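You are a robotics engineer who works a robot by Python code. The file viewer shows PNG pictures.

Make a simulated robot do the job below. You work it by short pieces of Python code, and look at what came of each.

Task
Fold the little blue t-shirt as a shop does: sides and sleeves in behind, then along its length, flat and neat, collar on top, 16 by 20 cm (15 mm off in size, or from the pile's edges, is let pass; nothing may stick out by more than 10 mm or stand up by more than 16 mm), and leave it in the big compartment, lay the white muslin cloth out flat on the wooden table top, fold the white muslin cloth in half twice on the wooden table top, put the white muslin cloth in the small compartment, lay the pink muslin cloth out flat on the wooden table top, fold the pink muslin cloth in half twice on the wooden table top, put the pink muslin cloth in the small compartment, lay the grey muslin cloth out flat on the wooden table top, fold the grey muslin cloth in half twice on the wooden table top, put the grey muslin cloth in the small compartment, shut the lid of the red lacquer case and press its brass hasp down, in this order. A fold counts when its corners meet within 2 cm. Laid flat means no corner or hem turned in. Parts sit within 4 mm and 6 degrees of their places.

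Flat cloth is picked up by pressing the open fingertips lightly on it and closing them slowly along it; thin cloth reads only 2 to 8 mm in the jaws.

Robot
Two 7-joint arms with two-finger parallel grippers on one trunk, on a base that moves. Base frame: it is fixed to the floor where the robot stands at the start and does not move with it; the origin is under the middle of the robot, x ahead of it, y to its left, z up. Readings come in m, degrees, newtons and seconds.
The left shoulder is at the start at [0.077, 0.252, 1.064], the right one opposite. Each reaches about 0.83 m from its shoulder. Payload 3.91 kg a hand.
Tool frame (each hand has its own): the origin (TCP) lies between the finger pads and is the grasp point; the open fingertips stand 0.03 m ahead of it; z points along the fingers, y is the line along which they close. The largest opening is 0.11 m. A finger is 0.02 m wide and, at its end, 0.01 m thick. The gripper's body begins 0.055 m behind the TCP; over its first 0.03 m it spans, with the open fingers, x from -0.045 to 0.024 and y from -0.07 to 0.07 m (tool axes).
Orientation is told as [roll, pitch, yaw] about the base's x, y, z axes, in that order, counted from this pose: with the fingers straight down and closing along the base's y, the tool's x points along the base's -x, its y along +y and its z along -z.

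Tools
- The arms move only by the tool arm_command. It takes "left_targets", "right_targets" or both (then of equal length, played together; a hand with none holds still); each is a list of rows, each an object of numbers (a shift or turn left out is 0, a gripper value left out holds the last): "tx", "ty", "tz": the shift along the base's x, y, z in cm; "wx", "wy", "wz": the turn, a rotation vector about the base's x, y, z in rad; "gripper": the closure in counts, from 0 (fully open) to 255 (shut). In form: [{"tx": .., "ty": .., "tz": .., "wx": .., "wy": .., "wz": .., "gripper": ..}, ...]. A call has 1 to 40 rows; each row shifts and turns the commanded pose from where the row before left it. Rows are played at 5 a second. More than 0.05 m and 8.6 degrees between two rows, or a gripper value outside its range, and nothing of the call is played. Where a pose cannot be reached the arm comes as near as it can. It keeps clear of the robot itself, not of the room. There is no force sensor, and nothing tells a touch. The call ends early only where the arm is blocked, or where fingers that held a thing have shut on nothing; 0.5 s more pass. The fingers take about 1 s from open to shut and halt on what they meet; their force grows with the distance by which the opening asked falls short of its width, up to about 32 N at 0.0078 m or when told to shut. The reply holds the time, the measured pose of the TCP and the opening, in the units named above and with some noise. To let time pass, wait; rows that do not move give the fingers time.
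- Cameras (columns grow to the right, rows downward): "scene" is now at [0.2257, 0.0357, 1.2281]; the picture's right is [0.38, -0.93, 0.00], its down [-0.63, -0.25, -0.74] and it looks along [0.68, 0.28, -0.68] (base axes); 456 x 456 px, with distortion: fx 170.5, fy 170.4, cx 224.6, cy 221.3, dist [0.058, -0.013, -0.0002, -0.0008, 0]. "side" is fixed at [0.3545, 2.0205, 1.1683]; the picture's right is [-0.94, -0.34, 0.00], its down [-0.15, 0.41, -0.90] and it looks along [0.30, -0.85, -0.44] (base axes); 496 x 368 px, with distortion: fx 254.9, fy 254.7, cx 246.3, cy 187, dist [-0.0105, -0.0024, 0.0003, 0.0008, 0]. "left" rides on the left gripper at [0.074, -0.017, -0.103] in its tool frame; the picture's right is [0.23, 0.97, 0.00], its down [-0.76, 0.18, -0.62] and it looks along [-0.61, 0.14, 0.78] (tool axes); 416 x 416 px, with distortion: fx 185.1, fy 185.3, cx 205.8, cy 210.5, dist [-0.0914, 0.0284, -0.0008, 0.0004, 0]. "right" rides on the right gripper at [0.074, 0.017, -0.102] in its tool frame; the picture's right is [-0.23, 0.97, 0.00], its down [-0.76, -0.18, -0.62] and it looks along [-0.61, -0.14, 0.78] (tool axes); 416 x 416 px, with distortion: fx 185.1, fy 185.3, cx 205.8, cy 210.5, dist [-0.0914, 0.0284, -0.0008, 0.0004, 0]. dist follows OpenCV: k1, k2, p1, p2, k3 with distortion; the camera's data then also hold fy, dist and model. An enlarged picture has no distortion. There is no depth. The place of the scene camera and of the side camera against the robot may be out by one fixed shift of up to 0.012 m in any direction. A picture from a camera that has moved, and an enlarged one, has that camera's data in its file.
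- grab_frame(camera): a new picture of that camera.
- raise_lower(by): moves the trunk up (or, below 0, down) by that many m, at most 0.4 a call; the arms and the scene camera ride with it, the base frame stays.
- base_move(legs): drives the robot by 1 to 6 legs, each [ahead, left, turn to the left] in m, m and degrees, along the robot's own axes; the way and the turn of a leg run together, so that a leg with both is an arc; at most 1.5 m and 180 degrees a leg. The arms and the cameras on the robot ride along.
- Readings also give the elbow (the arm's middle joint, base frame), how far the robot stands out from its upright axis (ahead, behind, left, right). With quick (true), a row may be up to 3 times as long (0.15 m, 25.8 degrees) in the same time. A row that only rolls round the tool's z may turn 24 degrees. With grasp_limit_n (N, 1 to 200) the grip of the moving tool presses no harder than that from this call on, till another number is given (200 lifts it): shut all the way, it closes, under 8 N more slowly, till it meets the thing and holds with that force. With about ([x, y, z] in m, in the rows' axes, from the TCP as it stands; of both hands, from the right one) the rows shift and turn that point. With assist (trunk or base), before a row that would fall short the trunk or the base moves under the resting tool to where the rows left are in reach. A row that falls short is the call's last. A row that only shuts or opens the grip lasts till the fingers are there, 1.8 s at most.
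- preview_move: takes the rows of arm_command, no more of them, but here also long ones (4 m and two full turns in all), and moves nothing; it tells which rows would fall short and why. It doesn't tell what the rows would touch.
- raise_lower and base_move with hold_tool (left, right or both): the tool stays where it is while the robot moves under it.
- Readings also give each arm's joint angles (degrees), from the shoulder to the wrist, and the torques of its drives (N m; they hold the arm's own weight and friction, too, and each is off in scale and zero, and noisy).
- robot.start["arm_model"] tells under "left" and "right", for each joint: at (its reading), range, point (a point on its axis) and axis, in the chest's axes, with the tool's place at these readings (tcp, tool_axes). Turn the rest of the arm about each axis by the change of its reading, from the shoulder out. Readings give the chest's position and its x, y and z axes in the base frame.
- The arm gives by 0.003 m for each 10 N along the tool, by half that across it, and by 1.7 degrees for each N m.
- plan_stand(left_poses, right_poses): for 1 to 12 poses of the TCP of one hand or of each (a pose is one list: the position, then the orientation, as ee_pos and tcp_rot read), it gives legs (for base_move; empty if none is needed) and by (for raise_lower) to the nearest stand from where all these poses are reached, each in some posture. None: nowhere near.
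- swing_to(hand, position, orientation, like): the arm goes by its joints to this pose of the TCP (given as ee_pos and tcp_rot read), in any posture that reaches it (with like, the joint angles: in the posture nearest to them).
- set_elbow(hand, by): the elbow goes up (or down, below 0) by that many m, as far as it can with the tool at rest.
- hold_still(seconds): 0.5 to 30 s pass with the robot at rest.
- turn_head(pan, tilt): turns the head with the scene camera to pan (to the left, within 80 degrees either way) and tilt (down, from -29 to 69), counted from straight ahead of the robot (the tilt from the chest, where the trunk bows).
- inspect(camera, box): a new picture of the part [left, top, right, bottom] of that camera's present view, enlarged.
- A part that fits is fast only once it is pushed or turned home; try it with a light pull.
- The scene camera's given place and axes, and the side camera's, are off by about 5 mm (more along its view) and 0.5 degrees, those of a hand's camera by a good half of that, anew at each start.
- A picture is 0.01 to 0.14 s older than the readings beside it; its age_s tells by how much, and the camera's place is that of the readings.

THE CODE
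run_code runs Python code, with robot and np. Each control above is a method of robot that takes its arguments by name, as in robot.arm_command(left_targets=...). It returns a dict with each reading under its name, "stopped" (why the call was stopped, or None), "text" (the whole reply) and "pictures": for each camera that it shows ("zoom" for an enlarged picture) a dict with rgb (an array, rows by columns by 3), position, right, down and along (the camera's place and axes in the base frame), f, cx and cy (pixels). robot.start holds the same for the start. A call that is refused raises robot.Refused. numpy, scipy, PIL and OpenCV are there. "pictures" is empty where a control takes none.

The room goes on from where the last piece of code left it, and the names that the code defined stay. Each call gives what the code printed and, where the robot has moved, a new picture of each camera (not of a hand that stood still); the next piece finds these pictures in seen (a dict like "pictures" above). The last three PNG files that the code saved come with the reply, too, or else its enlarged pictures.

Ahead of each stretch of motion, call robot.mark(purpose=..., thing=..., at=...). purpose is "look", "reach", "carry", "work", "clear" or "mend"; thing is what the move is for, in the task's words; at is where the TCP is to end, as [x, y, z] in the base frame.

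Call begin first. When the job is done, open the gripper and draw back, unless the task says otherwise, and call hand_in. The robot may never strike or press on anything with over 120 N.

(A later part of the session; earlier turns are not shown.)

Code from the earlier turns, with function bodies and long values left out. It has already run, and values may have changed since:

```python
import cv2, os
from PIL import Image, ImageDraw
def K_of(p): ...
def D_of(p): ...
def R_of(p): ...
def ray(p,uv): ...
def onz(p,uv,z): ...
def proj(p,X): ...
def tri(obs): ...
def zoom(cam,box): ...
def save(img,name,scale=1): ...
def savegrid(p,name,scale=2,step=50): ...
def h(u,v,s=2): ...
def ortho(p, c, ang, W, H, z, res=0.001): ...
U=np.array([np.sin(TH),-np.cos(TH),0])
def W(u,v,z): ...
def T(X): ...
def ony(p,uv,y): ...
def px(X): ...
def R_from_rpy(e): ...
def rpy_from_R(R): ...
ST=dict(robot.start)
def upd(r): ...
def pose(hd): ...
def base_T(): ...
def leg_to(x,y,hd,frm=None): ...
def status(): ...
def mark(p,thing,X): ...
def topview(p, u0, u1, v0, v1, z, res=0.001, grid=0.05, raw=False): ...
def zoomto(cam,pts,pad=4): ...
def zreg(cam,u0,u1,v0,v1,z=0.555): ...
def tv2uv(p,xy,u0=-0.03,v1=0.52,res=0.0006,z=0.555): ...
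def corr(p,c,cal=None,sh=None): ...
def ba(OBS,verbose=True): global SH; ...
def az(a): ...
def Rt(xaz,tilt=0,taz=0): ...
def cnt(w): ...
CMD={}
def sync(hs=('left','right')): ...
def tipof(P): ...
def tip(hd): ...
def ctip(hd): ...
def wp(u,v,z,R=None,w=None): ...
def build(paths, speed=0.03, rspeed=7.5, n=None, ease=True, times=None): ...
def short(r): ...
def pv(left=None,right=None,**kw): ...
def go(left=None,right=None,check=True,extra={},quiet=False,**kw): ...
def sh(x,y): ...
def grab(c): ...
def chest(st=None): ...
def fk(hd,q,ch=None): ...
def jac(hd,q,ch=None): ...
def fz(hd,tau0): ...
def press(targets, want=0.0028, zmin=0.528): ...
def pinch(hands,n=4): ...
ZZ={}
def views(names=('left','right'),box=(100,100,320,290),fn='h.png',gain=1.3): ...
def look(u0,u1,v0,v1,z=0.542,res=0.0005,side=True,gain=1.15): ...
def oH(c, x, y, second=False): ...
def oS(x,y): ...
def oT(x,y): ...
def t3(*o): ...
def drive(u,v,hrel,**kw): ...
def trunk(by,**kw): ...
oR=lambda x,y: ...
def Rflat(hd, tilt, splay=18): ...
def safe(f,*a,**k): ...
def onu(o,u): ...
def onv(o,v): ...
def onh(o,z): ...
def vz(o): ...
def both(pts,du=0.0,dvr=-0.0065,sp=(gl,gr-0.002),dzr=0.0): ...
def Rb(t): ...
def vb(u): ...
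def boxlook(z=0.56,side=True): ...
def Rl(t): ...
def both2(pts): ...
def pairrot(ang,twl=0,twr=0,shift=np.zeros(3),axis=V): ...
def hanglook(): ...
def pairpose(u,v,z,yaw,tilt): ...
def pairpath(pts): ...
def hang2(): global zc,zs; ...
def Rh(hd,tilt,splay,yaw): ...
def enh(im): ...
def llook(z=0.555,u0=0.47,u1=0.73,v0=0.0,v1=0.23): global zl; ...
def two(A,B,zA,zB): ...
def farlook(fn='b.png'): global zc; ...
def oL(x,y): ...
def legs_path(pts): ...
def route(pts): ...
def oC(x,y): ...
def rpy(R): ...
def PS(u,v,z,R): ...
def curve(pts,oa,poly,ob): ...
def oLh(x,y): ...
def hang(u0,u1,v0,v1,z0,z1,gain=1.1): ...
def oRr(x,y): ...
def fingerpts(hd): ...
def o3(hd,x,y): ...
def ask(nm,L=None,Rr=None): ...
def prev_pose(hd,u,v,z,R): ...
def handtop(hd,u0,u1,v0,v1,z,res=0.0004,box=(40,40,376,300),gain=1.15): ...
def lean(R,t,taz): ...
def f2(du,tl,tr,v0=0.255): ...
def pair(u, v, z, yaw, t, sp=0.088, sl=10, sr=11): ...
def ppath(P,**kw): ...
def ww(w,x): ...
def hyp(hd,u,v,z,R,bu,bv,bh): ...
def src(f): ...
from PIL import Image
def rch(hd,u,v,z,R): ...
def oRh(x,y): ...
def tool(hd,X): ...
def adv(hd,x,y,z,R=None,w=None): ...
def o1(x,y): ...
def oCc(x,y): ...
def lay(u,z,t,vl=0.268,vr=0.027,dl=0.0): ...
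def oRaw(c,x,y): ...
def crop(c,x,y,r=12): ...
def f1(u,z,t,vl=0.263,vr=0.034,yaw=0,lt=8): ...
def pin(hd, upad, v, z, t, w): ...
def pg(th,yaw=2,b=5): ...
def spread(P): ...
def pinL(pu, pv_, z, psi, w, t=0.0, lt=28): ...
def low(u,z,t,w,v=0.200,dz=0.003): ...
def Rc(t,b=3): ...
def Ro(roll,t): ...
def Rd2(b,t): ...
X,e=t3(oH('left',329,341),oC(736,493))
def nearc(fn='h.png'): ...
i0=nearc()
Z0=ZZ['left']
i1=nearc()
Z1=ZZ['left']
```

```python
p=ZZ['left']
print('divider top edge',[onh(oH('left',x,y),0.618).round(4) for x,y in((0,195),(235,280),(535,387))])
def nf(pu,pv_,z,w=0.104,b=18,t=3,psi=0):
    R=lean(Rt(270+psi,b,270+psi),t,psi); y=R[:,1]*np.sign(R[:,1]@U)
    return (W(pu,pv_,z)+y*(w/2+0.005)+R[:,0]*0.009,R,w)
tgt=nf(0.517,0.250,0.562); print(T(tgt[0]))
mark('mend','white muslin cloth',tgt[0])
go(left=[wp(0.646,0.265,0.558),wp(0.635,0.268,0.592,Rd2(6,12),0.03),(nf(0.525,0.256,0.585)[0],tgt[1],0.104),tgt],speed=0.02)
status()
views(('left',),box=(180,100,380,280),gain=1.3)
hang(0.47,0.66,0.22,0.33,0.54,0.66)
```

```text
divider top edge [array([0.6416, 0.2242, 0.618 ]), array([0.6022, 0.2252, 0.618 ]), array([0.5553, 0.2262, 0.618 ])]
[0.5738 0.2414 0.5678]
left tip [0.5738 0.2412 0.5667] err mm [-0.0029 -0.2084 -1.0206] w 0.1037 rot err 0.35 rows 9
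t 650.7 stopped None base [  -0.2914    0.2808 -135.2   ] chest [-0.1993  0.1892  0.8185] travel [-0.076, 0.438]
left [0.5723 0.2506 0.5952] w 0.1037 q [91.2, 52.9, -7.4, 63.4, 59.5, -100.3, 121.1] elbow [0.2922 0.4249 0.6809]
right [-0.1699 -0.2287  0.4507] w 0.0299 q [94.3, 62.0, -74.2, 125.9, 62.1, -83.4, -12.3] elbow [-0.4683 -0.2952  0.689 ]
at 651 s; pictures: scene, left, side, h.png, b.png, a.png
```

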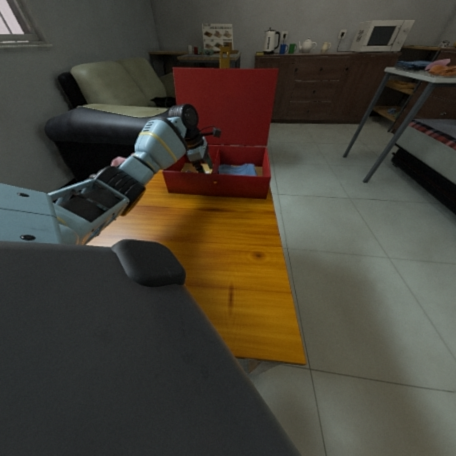

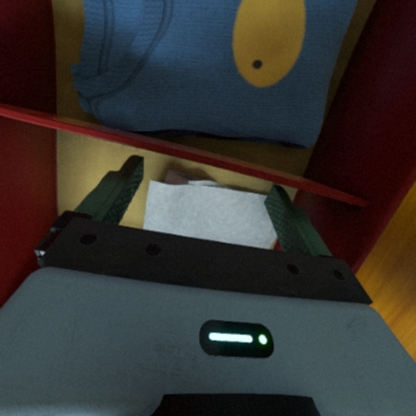

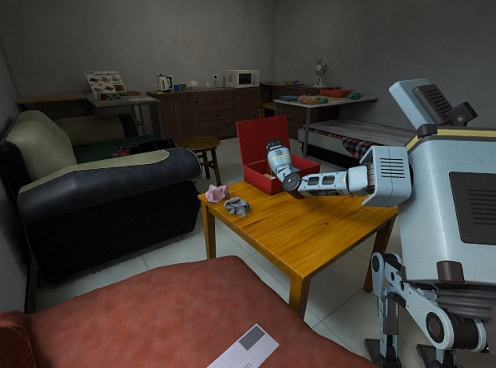

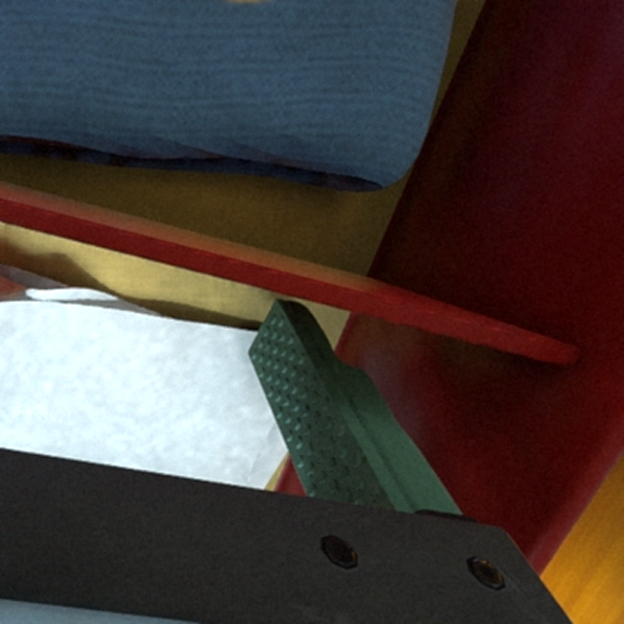

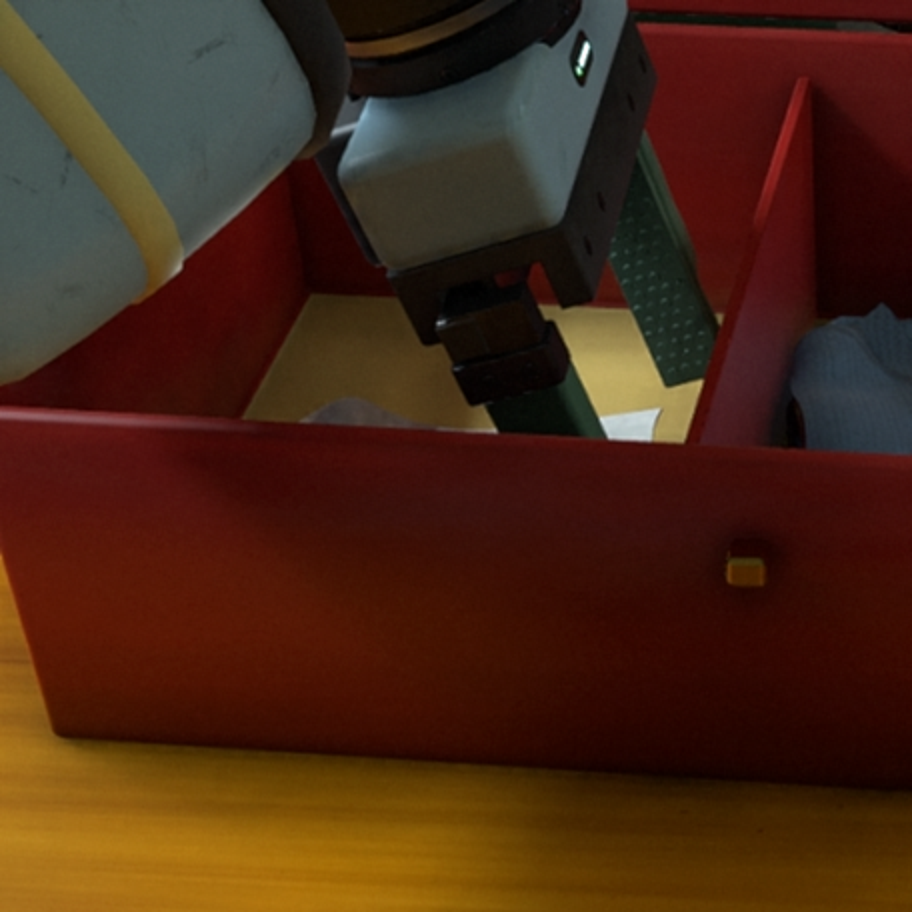

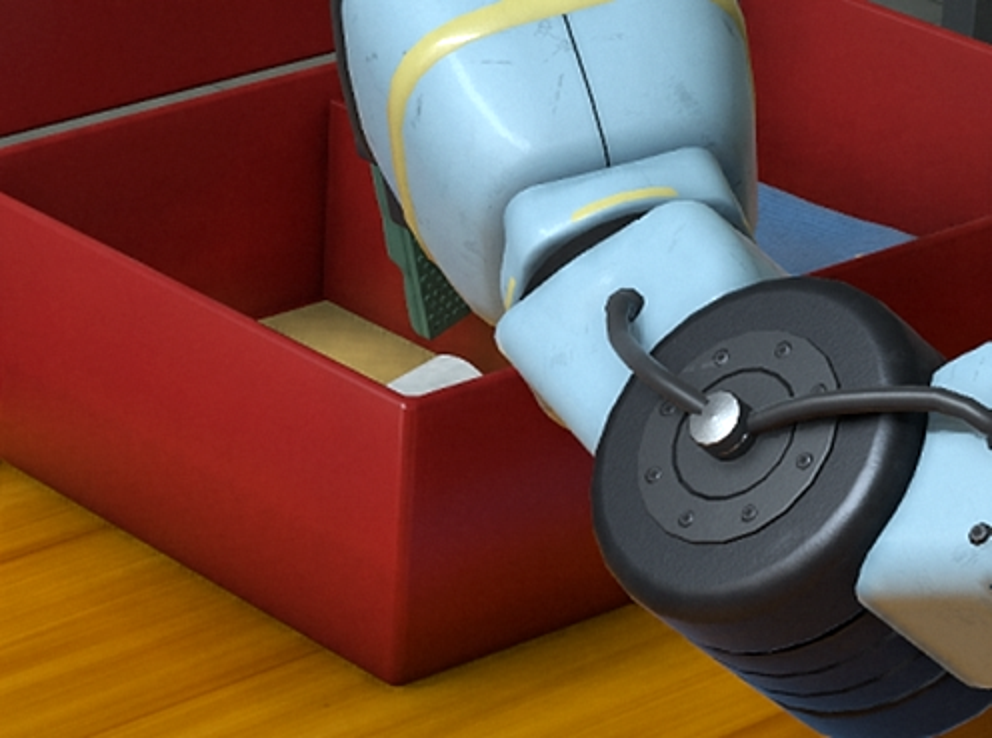

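```python
z=zoom('left',(15,140,155,280)); ZZ['left']=corr(z,'left'); im=Image.fromarray(cv2.resize(np.clip(z['rgb']*2.2,0,255).astype(np.uint8),None,fx=2,fy=2,interpolation=cv2.INTER_CUBIC)); d=ImageDraw.Draw(im)
p0,R0=pose('left'); tp=p0+0.03*R0[:,2]; sy=np.sign(R0[:,1]@U)
for zz in(0,-0.02,-0.06,-0.07,-0.085):
    for yy in(0.052,0.062,0.07,0.08):
        q=proj(ZZ['left'],np.array([tp+R0@np.array([0.012,sy*yy,zz])]))[0]*2; d.ellipse([q[0]-2,q[1]-2,q[0]+2,q[1]+2],fill=(255,255,0))
im.save('a.png')
im=Image.open('b.png').convert('RGB'); d=ImageDraw.Draw(im)
for zz in(-0.05,-0.06,-0.07,-0.085):
    for yy,c in((0.07,(255,255,0)),(0.08,(0,255,255))):
        for xx in(-0.012,0.012):
            q=proj(ZZ['scene'],np.array([tp+R0@np.array([xx,-sy*yy,zz])]))[0]*2; d.ellipse([q[0]-2,q[1]-2,q[0]+2,q[1]+2],fill=c)
im.save('b.png')
```

```text
at 651 s; pictures: a.png, b.png
```

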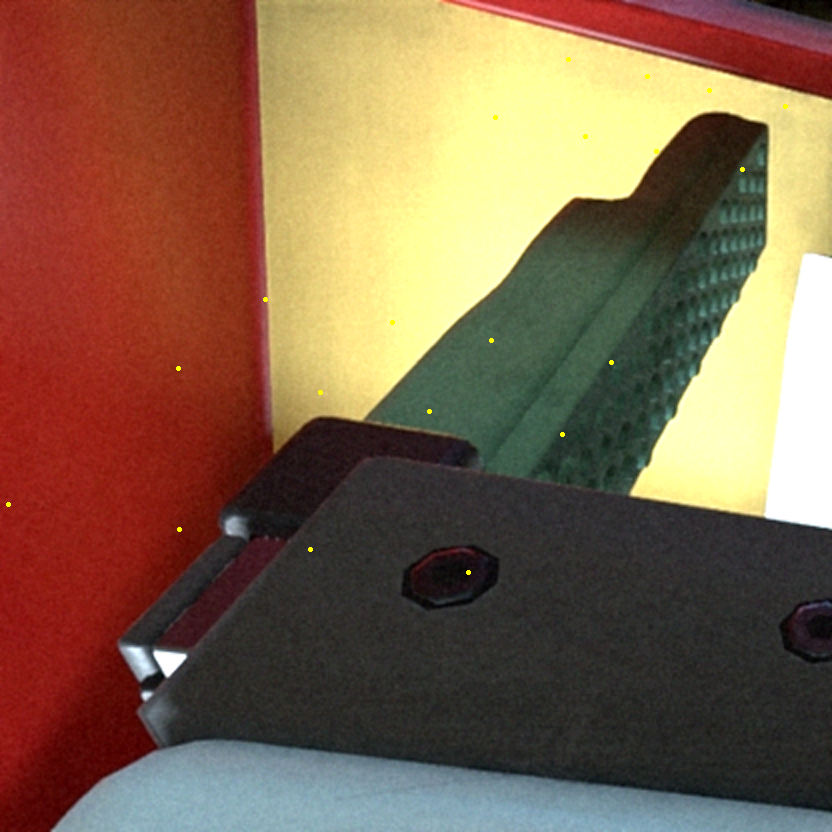

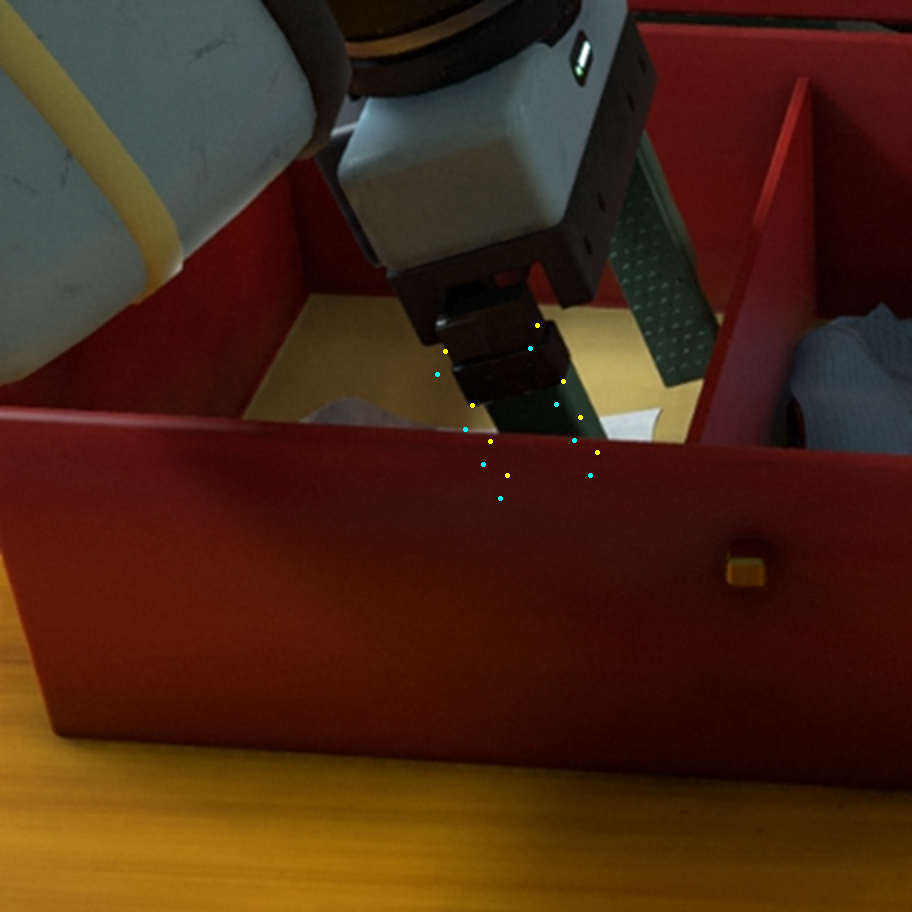

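```python
z=zoom('left',(230,165,300,235)); ZZ['left']=corr(z,'left'); save(np.clip(z['rgb']*1.4,0,255),'a.png',2)
def onplane(o,P0,n):
    p=o[0]; c=np.array(p['position']); d=onz(p,np.array(o[1]),0.0)-c
    return T(c+d*((P0-c)@n)/(d@n))
```

```text
at 651 s; pictures: a.png
```

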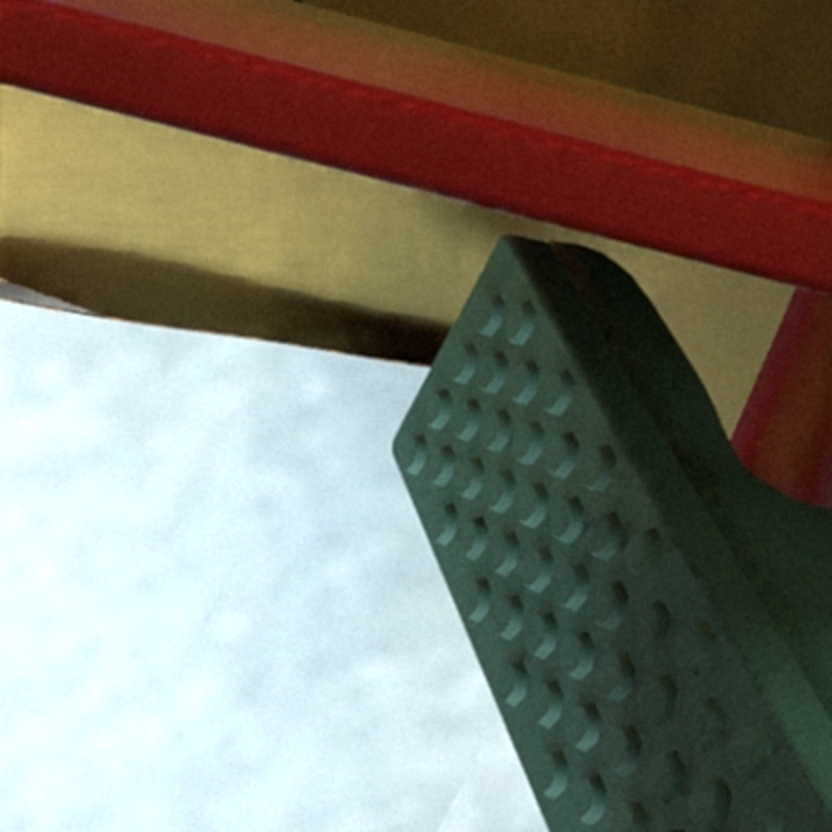

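```python
p0,R0=pose('left'); tp=p0+0.03*R0[:,2]
for q in((392,448),(503,236)):
    X=onplane(oLh(*q),tp,R0[:,2]); print('finger',X.round(4),tool('left',X))
for q in((430,365),(260,338),(95,314),(0,283)): print('edge',onh(oLh(*q),0.548).round(4))
print(onh(oLh(735,440),0.541).round(4),onh(oLh(795,290),0.541).round(4))
```

```text
finger [0.5115 0.2569 0.5326] [-0.0642 -0.0578 -0.0165]
finger [0.5134 0.2349 0.5442] [-0.0711 -0.0342 -0.02  ]
edge [0.5172 0.2459 0.548 ]
edge [0.5316 0.2468 0.548 ]
edge [0.5453 0.2478 0.548 ]
edge [0.5535 0.247  0.548 ]
[0.486  0.2478 0.541 ] [0.4861 0.2343 0.541 ]
at 651 s; pictures: none, as the robot has not moved
```

```python
print(pose('left')); print(CMD['left']); print(tip('left'))
```

```text
(array([0.6336, 0.71  , 0.5952]), array([[ 0.9229, -0.1126,  0.3681],
       [ 0.0874, -0.87  , -0.4853],
       [ 0.3749,  0.48  , -0.7931]]))
(array([0.6336, 0.7101, 0.5963]), array([[-0.5274, -0.8404, -0.1251],
       [-0.7916,  0.5395, -0.2869],
       [ 0.3086, -0.0523, -0.9498]]))
[0.5895 0.2443 0.5714]
at 651 s; pictures: none, as the robot has not moved
```

```python
R0=np.diag([-1.,1.,-1.])
print(pose('left')[1].round(3),tip('left'))
import types,builtins
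G=globals(); used=set()
def _names(co):
    s=set(co.co_names)
    for k in co.co_consts:
        if isinstance(k,types.CodeType): s|=_names(k)
    return s
for k,f in list(G.items()):
    if isinstance(f,types.FunctionType) and f.__globals__ is G: used|=_names(f.__code__)
print(sorted(n for n in used if n in G and not isinstance(G[n],(types.FunctionType,types.ModuleType,type))))
pp,RR=pose('left'); tp=pp+0.03*RR[:,2]
for q in((392,448),(503,236)):
    X=onplane(oLh(*q),tp,RR[:,2]); print('finger',X.round(4),tool('left',X))
```

```text
[[-0.523 -0.843 -0.128]
 [-0.793  0.536 -0.289]
 [ 0.312 -0.05  -0.949]] [0.5738 0.2412 0.5667]
['AM', 'BA', 'BASEP', 'CAL', 'CMD', 'GR', 'LOG', 'O', 'PAIR', 'R0', 'RL', 'RR', 'SA', 'SC', 'SH', 'SP', 'ST', 'TH', 'TIP', 'U', 'V', 'Z', 'Z1', 'ZZ', 'c_', 'gl', 'gr', 'off', 'r_', 'robot', 'seen', 'x', 'zc', 'zl', 'zs']
finger [0.5234 0.2503 0.5612] [-0.0098  0.0506 -0.    ]
finger [0.5233 0.2322 0.5671] [0.0093 0.0504 0.    ]
at 651 s; pictures: none, as the robot has not moved
```

```python
for k,f in list(G.items()):
    if isinstance(f,types.FunctionType) and f.__globals__ is G:
        s=_names(f.__code__)&{'RR','Z1','zs','x','zc','zl'}
        if s: print(k,s)
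go(left=[nf(0.5185,0.2492,0.550,t=2.5)],n=3)
go(left=[nf(0.5185,0.2492,0.5455,t=2.5)],n=2)
print(ST.get('left_joint_torques',[k for k in ST.keys()]))
z=zoom('left',(230,165,300,235)); ZZ['left']=corr(z,'left'); save(np.clip(z['rgb']*1.4,0,255),'a.png',2)
```

```text
ba {'x'}
hang2 {'zs', 'zc'}
llook {'zl'}
farlook {'zc'}
oL {'zl'}
f2 {'RR'}
o1 {'Z1'}
left tip [0.5758 0.2399 0.5548] err mm [ 0.474  -0.6981 -0.4205] w 0.1037 rot err 0.41 rows 3
left tip [0.5755 0.2401 0.5526] err mm [ 0.1746 -0.5491  1.7939] w 0.1035 rot err 0.54 rows 2
['stopped', 'text', 't', 'left_ee_pos', 'left_tcp_rot', 'left_width', 'left_joint angles', 'left_joint torques', 'left_elbow', 'right_ee_pos', 'right_tcp_rot', 'right_width', 'right_joint angles', 'right_joint torques', 'right_elbow', 'trunk travel left (down, up)', 'robot x, y, heading', 'stands out', 'chest position', 'chest axes', 'head pan, tilt', 'pictures', 'arm_model', "left joints allow a turn about the tool's z of", "right joints allow a turn about the tool's z of", 'cut short', 'stopped in leg 2']
at 652 s; pictures: scene, left, side, a.png
```

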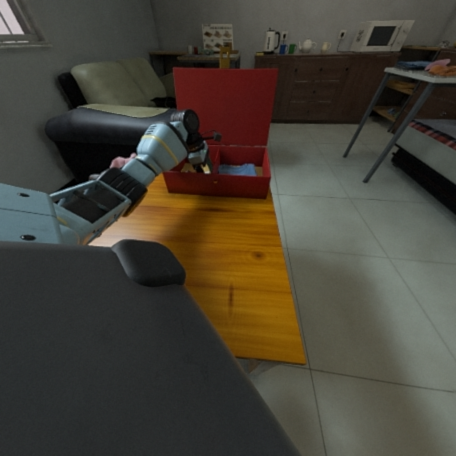

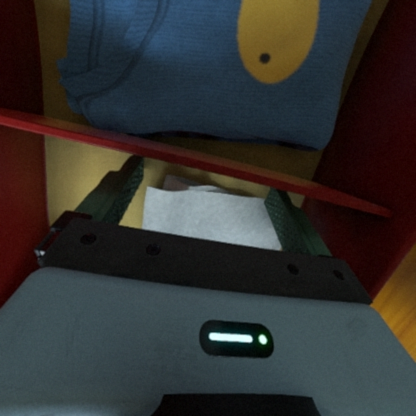

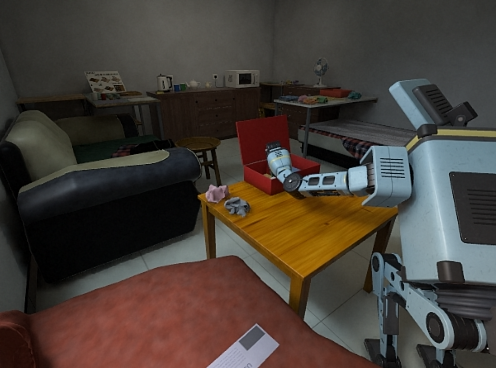

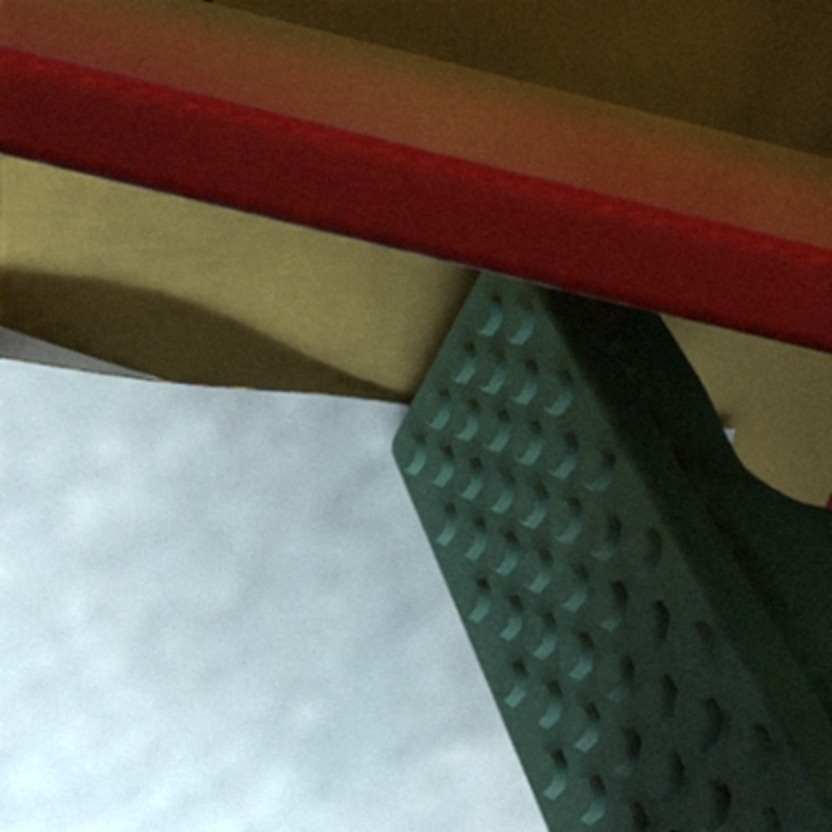

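```python
go(left=[nf(0.5175,0.2492,0.5468,t=2.5),nf(0.509,0.2495,0.5468,t=2.5)],times=[1,4],ease=False)
z=zoom('left',(130,140,330,260)); save(np.clip(z['rgb']*1.4,0,255),'b.png',2)
go(left=[nf(0.509,0.2495,0.556,t=2.5),(W(0.575,0.262,0.61),Rd2(14,8),0.07),wp(0.575,0.29,0.655,Rd2(10,12),0.04)],speed=0.02)
z=zoom('left',(240,90,340,190)); ZZ['left']=corr(z,'left'); save(np.clip(z['rgb']*1.4,0,255),'a.png',2)
```

```text
left tip [0.5665 0.2402 0.5522] err mm [ 0.6328 -0.7819  0.1774] w 0.1035 rot err 0.46 rows 5
left tip [0.5754 0.2898 0.6547] err mm [ 0.4202 -0.1709 -0.3033] w 0.04 rot err 0.13 rows 8
at 656 s; pictures: scene, left, side, b.png, a.png
```

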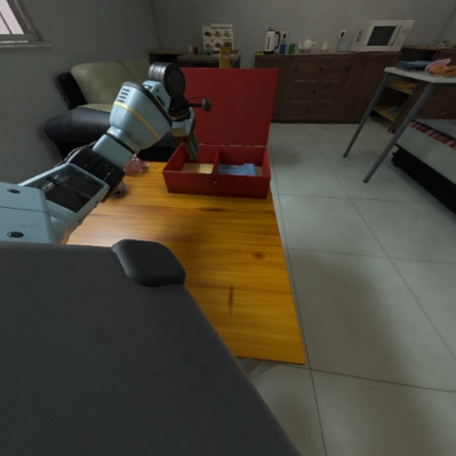

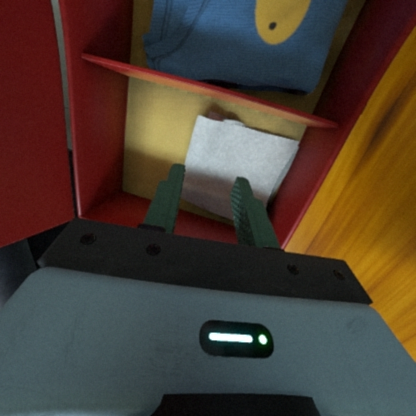

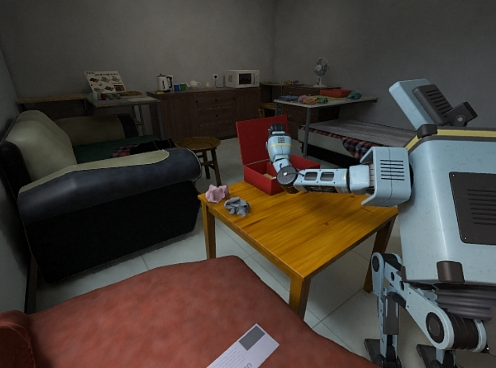

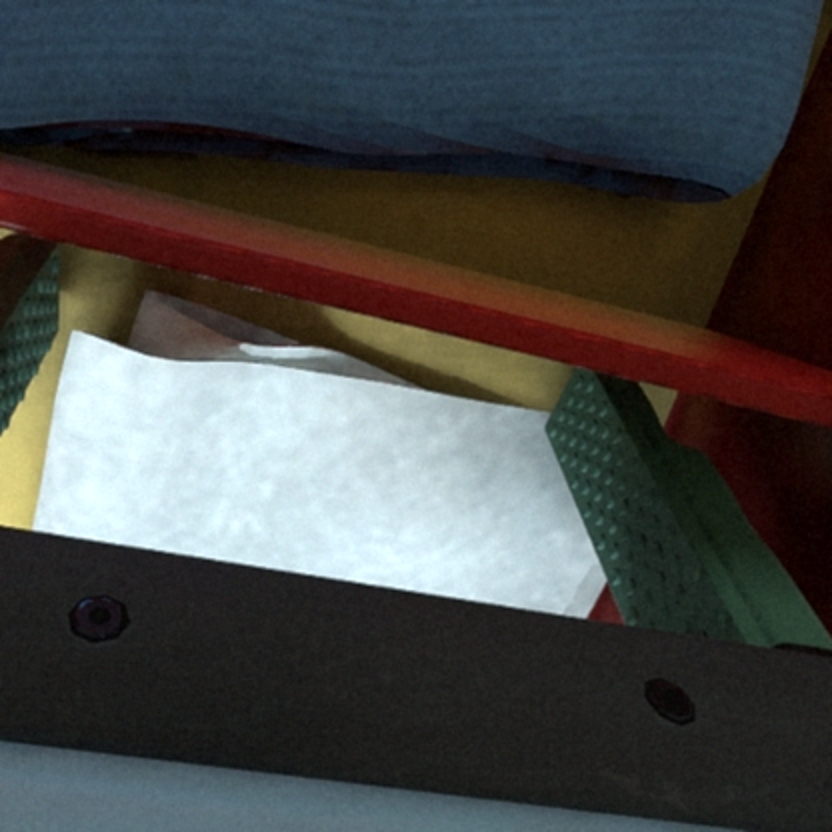

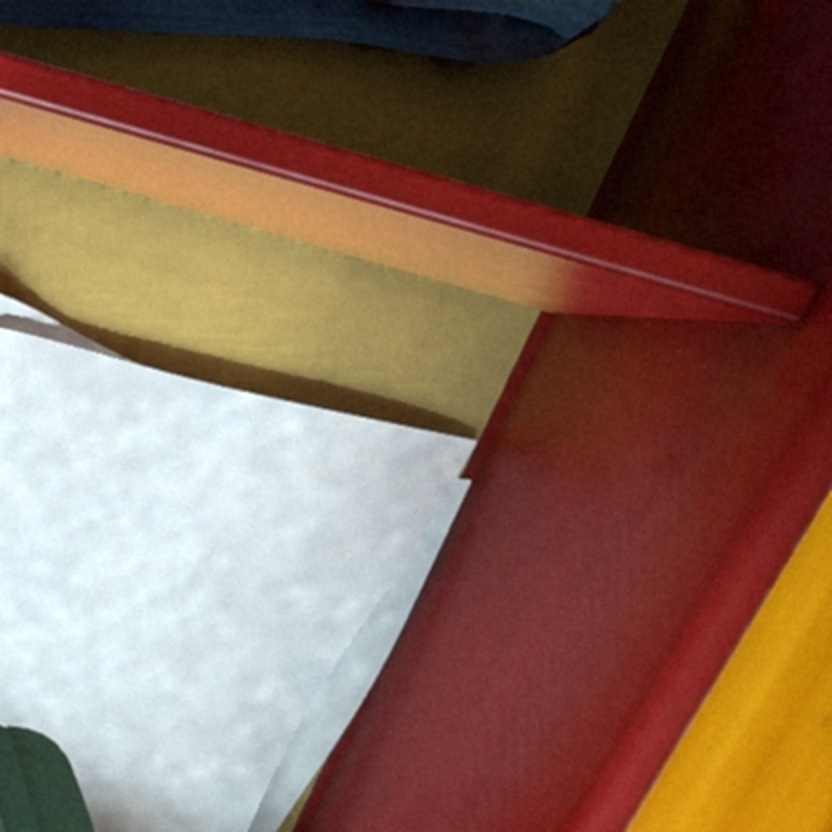

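```python
print('L1',onh(oLh(476,439),0.544).round(4),'L4',onh(oLh(471,479),0.548).round(4))
z=zoom('left',(270,120,312,162)); ZZ['left']=corr(z,'left'); ZA=ZZ['left']; save(np.clip((z['rgb']-60.)*2.0,0,255),'h.png',2)
z=zoom('left',(185,90,255,160)); ZZ['left']=corr(z,'left'); save(np.clip(z['rgb']*1.4,0,255),'a.png',2)
pts=[W(u,v,z_) for u in(0.57,0.65) for v in(0.235,0.37) for z_ in(0.54,0.57)]
ZZ['scene']=corr(zoomto('scene',pts),'scene'); save(np.clip(ZZ['scene']['rgb']*1.4,0,255),'b.png',2)
```

```text
L1 [0.4883 0.2447 0.544 ] L4 [0.4877 0.2502 0.548 ]
at 656 s; pictures: h.png, a.png, b.png
```

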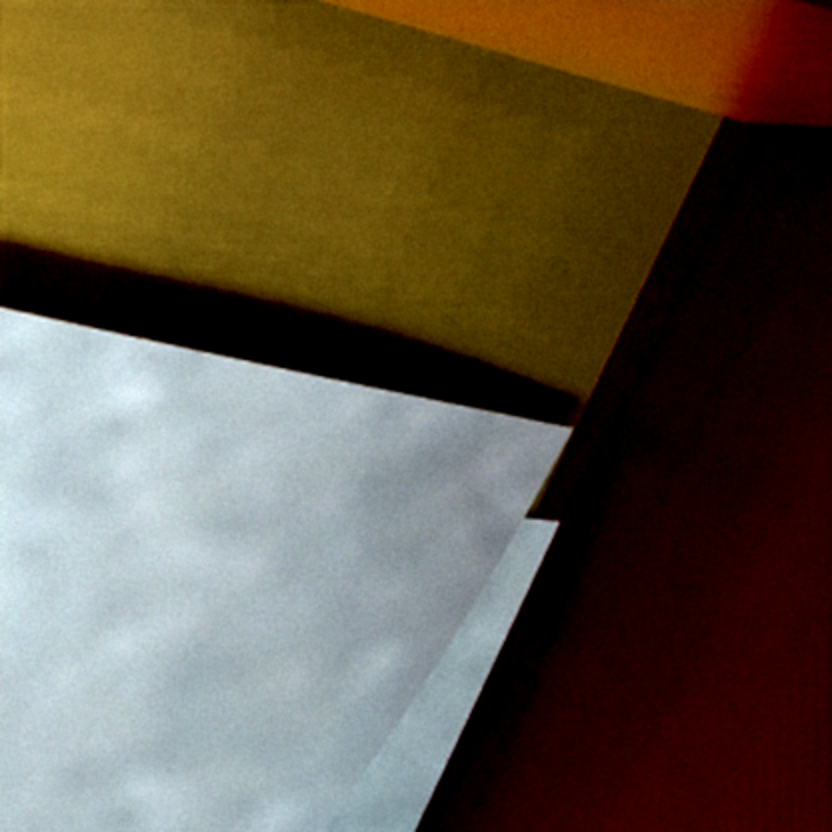

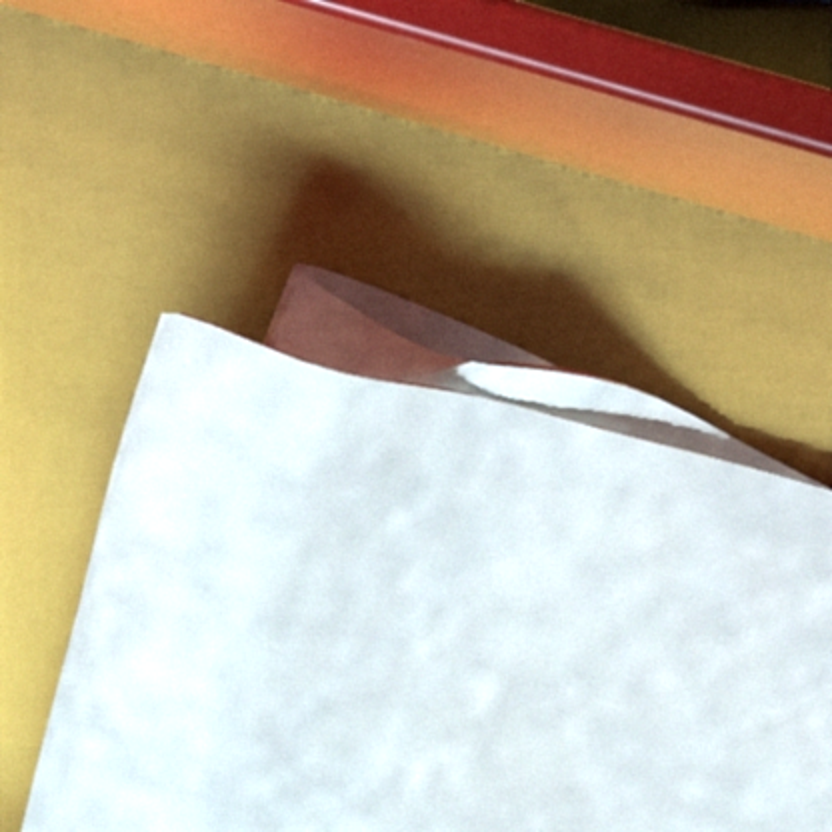

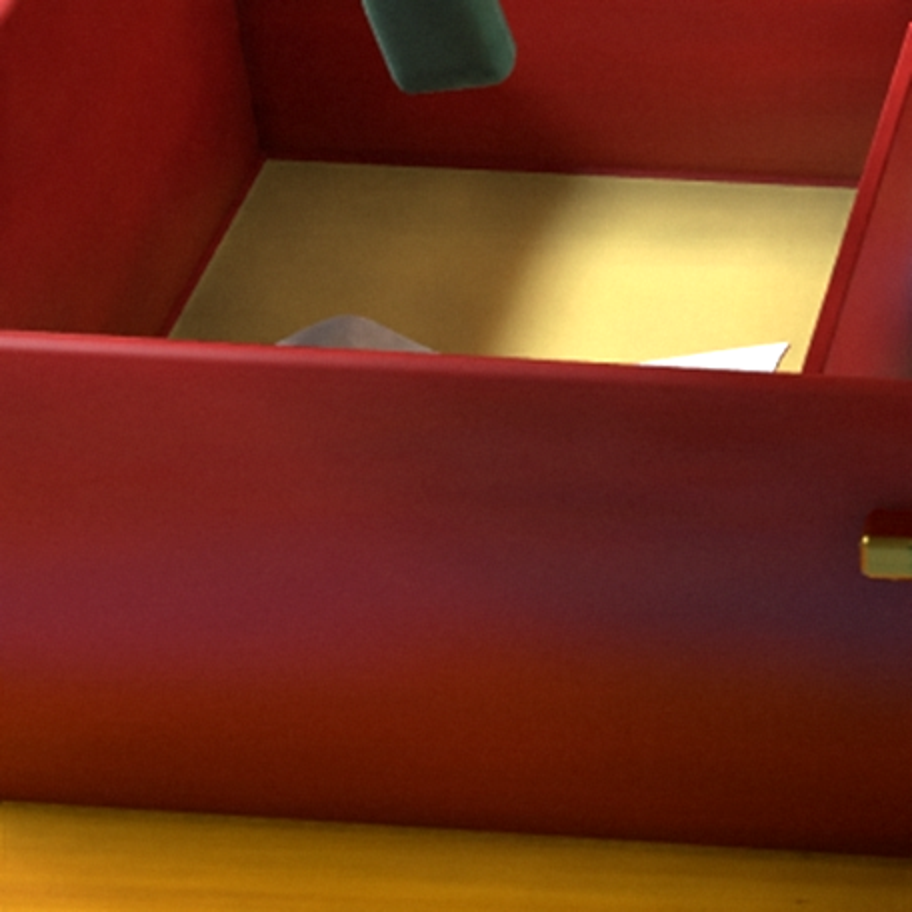

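```python
print('upper',t3(oLh(163,313),oC(790,342)))
print('lower',onh(oLh(298,264),0.5405).round(4))
print('edge pts',[onh(oLh(*q),0.549).round(4) for q in((110,480),(65,660),(22,825))])
print('kink',onh((ZA,h(380,385,2)),0.546).round(4), 'wall',onh((ZA,h(650,270,2)),0.541).round(4))
```

```text
upper (array([0.6161, 0.2461, 0.5588]), array([0.3, 0.3]))
lower [0.606  0.2387 0.5405]
edge pts [array([0.6205, 0.2643, 0.549 ]), array([0.6219, 0.2845, 0.549 ]), array([0.6235, 0.3046, 0.549 ])]
kink [0.5014 0.2454 0.546 ] wall [0.4867 0.2349 0.541 ]
at 656 s; pictures: none, as the robot has not moved
```

```python
mark('reach','pink muslin cloth',W(0.58,0.50,0.68))
print(rch('left',0.58,0.50,0.68,Rd2(0,20)))
go(left=[wp(0.565,0.36,0.69,Rd2(0,18)),wp(0.56,0.47,0.69,Rd2(-10,20),0.04)],speed=0.035)
status()
hang(0.52,0.72,0.50,0.70,0.535,0.60)
p=robot.grab_frame(camera='left')['pictures']['left']
ZZ['left']=corr(zoomto('left',[W(u,v,z_) for u in(0.52,0.72) for v in(0.50,0.70) for z_ in(0.535,0.6)]),'left'); save(np.clip(ZZ['left']['rgb']*1.2,0,255),'h.png',2)
```

```text
ok
left tip [0.5604 0.4694 0.6895] err mm [ 0.3712 -0.5628 -0.5182] w 0.04 rot err 0.41 rows 7
t 657.6 stopped None base [  -0.2914    0.2808 -135.2   ] chest [-0.1995  0.1891  0.8185] travel [-0.076, 0.438]
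left [0.5503 0.4644 0.7173] w 0.04 q [72.6, 102.0, -24.0, 85.5, 81.0, -83.6, 128.0] elbow [0.2215 0.5886 0.8679]
right [-0.17   -0.2288  0.4506] w 0.0299 q [94.2, 62.0, -74.2, 125.8, 62.1, -83.4, -12.3] elbow [-0.4683 -0.2952  0.6891]
at 658 s; pictures: scene, left, side, b.png, a.png, h.png
```

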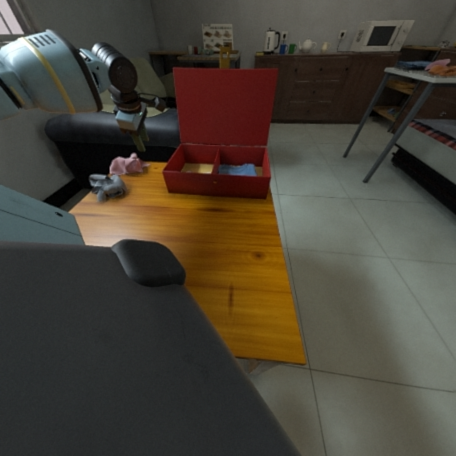

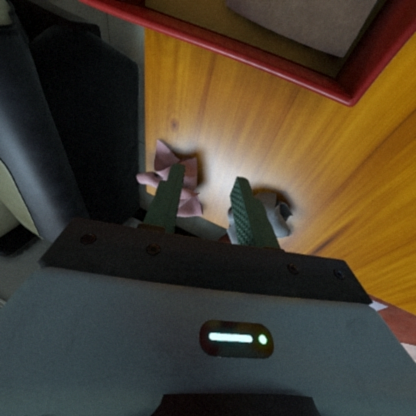

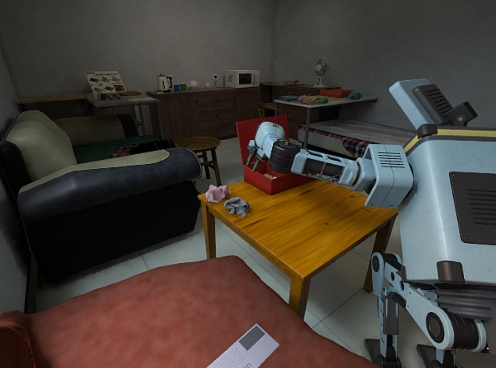

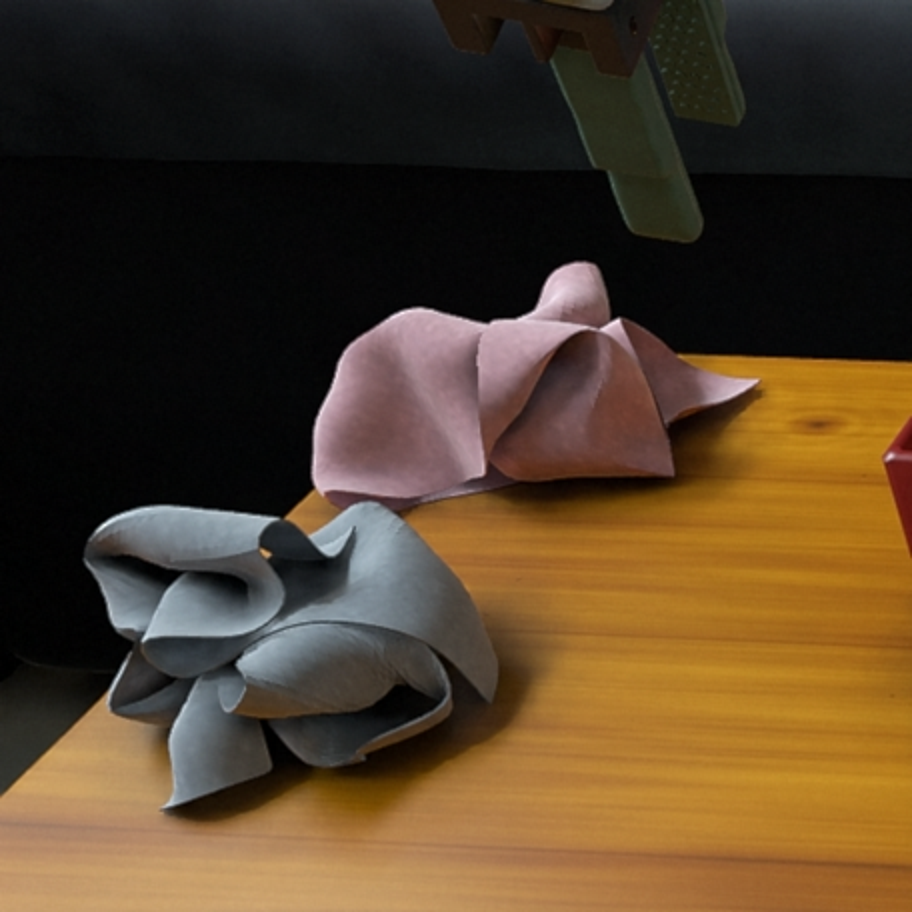

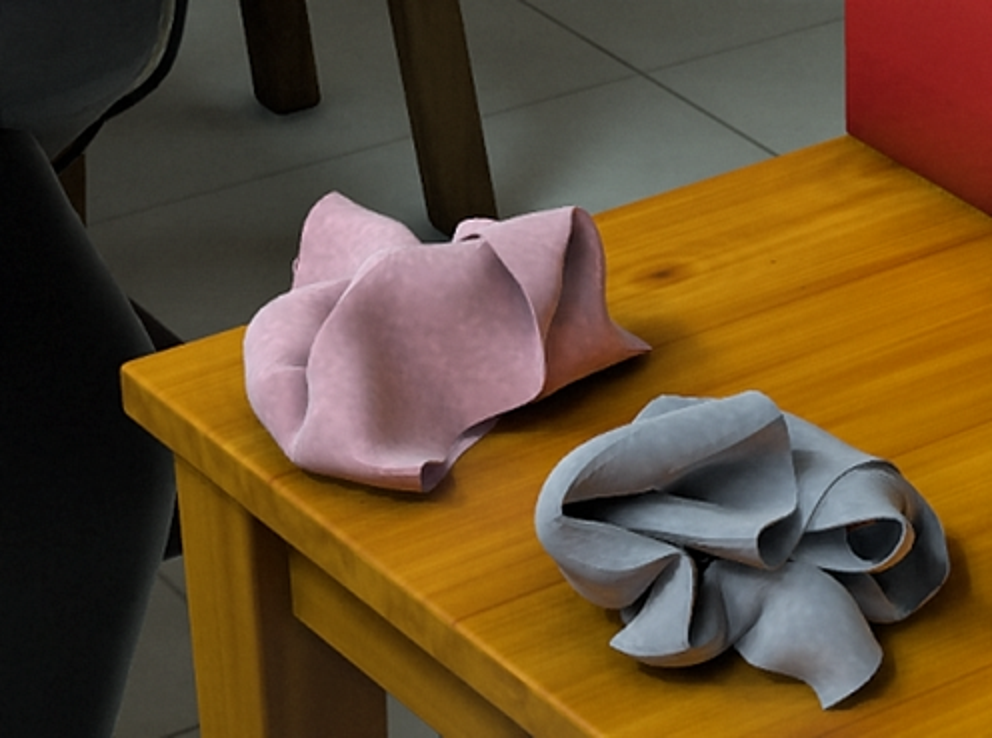

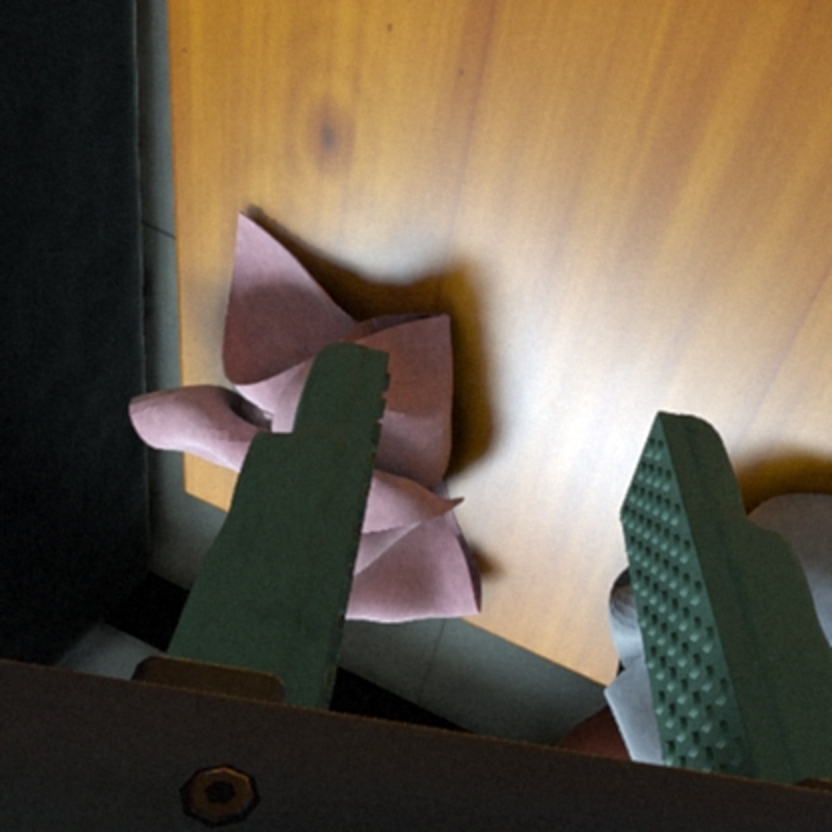

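```python
print('A',t3(oLh(241,212),oC(762,380)))
print('B',t3(oLh(448,315),oC(674,475),oS(652,349)))
print('C',t3(oLh(462,498),oC(486,474)),t3(oC(486,474),oS(543,392)),t3(oLh(462,498),oC(486,474),oS(543,392)))
print('C up hem'); curve([(482,440),(478,400),(478,360),(483,332),(495,321)],oC,[(543,392),(545,360),(537,320),(520,285),(500,258),(482,240)],oS)
print('C low hem'); curve([(460,483),(430,494),(400,498),(360,495),(325,490)],oC,[(543,392),(520,405),(495,416),(465,432),(445,462),(425,462),(418,475),(300,455)],oS)
print('B hem1'); curve([(668,440),(655,400),(635,360),(605,332)],oC,[(652,349),(630,335),(610,320),(605,290),(605,255),(595,222),(577,207)],oS)
print('B hem2'); curve([(640,476),(580,477),(520,480),(492,460)],oC,[(652,349),(600,372),(560,390),(540,398)],oS)
```

```text
A (array([0.7028, 0.5484, 0.5366]), array([1.9, 1.9]))
B (array([0.621 , 0.5502, 0.5392]), array([3. , 1.4, 1.8]))
C (array([0.5995, 0.6134, 0.5491]), array([2.3, 2.3])) (array([0.5947, 0.6076, 0.5514]), array([0.6, 0.6])) (array([0.5962, 0.609 , 0.5523]), array([3.8, 2.3, 2. ]))
C up hem
(482, 440) [544. 355.] [0.5972 0.6052 0.5637] [0.1 0.1]
(478, 400) [533. 312.] [0.6037 0.6046 0.5763] [0.1 0.1]
(478, 360) [510. 272.] [0.6148 0.6057 0.5866] [0.1 0.1]
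(483, 332) [487. 245.] [0.6262 0.6071 0.5922] [0. 0.]
(495, 321) [482. 240.] [0.6324 0.6054 0.5922] [1.2 1.2]
C low hem
(460, 483) [464. 434.] [0.6078 0.63   0.5385] [0. 0.]
(430, 494) [426. 462.] [0.6076 0.6445 0.5331] [0. 0.]
(400, 498) [420. 471.] [0.5997 0.6514 0.5357] [0. 0.]
(360, 495) [445. 462.] [0.5819 0.6525 0.5473] [0. 0.]
(325, 490) [449. 457.] [0.5718 0.6569 0.5551] [0. 0.]
B hem1
(668, 440) [611. 321.] [0.6348 0.5553 0.5452] [0. 0.]
(655, 400) [605. 277.] [0.6367 0.5558 0.561 ] [0.1 0.1]
(635, 360) [599. 234.] [0.6366 0.5578 0.5776] [0.1 0.1]
(605, 332) [580. 209.] [0.636  0.5652 0.5889] [0. 0.]
B hem2
(640, 476) [624. 361.] [0.6176 0.5615 0.5389] [0. 0.]
(580, 477) [582. 380.] [0.6117 0.5823 0.541 ] [0. 0.]
(520, 480) [547. 395.] [0.603  0.601  0.5445] [0.6 0.6]
(492, 460) [652. 349.] [0.568  0.5834 0.5718] [0.7 0.7]
at 658 s; pictures: none, as the robot has not moved
```

```python
for a_ in(90,80,65):
    for t in(50,40):
        print(a_,t,rch('left',0.60,0.53,0.61,Rt(a_,t,a_)),'|',rch('left',0.598,0.625,0.563,Rt(a_,t,a_)),'|',rch('left',0.637,0.574,0.551,Rt(a_,t,a_)))
print(ST["left joints allow a turn about the tool's z of"])
for j in robot.start['arm_model']['left']['joints'] if isinstance(robot.start['arm_model']['left'],dict) and 'joints' in robot.start['arm_model']['left'] else []: print(j['range'])
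```

```text
90 50 left hand would fall short: row 1 (row 1: joint 7 at its end (1 is at the shoulder); short by 0.083 m and 128.0 degrees; another posture of the arm reaches the last pose; with assist the robot looks for a place from which the rows are in reach) | left hand would fall short: row 1 (row 1: joint 1, 7 at its end (1 is at the shoulder); short by 0.144 m and 124.0 degrees; another posture of the arm reaches the last pose; with assist the robot looks for a place from which the rows are in reach) | left hand would fall short: row 1 (row 1: joint 7 at its end (1 is at the shoulder); short by 0.145 m and 128.0 degrees; no clear posture reaches the last pose from here; it does with the base 0.071 m ahead and 0.071 to the left; it does with the tool turned b
90 40 left hand would fall short: row 1 (row 1: joint 2, 7 at its end (1 is at the shoulder); short by 0.079 m and 125.0 degrees; another posture of the arm reaches the last pose; with assist the robot looks for a place from which the rows are in reach) | left hand would fall short: row 1 (row 1: joint 2, 7 at its end (1 is at the shoulder); short by 0.138 m and 121.0 degrees; another posture of the arm reaches the last pose; with assist the robot looks for a place from which the rows are in reach) | left hand would fall short: row 1 (row 1: joint 2, 7 at its end (1 is at the shoulder); short by 0.133 m and 121.0 degrees; no clear posture reaches the last pose from here; it does with the base 0.071 m ahead and 0.071 to the left; it does with the tool turne
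80 50 left hand would fall short: row 1 (row 1: joint 7 at its end (1 is at the shoulder); short by 0.081 m and 119.0 degrees; another posture of the arm reaches the last pose; with assist the robot looks for a place from which the rows are in reach) | left hand would fall short: row 1 (row 1: joint 1, 7 at its end (1 is at the shoulder); short by 0.141 m and 114.0 degrees; another posture of the arm reaches the last pose; with assist the robot looks for a place from which the rows are in reach) | left hand would fall short: row 1 (row 1: joint 2, 7 at its end (1 is at the shoulder); short by 0.135 m and 115.0 degrees; another posture of the arm reaches the last pose; with assist the robot looks for a place from which the rows are in reach)
80 40 left hand would fall short: row 1 (row 1: joint 2, 7 at its end (1 is at the shoulder); short by 0.073 m and 113.0 degrees; another posture of the arm reaches the last pose; with assist the robot looks for a place from which the rows are in reach) | left hand would fall short: row 1 (row 1: joint 2, 7 at its end (1 is at the shoulder); short by 0.127 m and 106.0 degrees; another posture of the arm reaches the last pose; with assist the robot looks for a place from which the rows are in reach) | left hand would fall short: row 1 (row 1: joint 2, 7 at its end (1 is at the shoulder); short by 0.124 m and 107.0 degrees; another posture of the arm reaches the last pose; with assist the robot looks for a place from which the rows are in reach)
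65 50 left hand would fall short: row 1 (row 1: joint 2, 7 at its end (1 is at the shoulder); short by 0.072 m and 102.0 degrees; another posture of the arm reaches the last pose; with assist the robot looks for a place from which the rows are in reach) | left hand would fall short: row 1 (row 1: joint 2, 7 at its end (1 is at the shoulder); short by 0.123 m and 94.0 degrees; another posture of the arm reaches the last pose; with assist the robot looks for a place from which the rows are in reach) | left hand would fall short: row 1 (row 1: joint 2, 7 at its end (1 is at the shoulder); short by 0.121 m and 96.0 degrees; another posture of the arm reaches the last pose; with assist the robot looks for a place from which the rows are in reach)
65 40 left hand would fall short: row 1 (row 1: joint 2, 7 at its end (1 is at the shoulder); short by 0.067 m and 96.0 degrees; another posture of the arm reaches the last pose; with assist the robot looks for a place from which the rows are in reach) | left hand would fall short: row 1 (row 1: joint 2, 7 at its end (1 is at the shoulder); short by 0.101 m and 78.0 degrees; another posture of the arm reaches the last pose; with assist the robot looks for a place from which the rows are in reach) | left hand would fall short: row 1 (row 1: joint 2, 7 at its end (1 is at the shoulder); short by 0.103 m and 83.0 degrees; another posture of the arm reaches the last pose; with assist the robot looks for a place from which the rows are in reach)
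[300.0, -40.0]
at 658 s; pictures: scene, side
```

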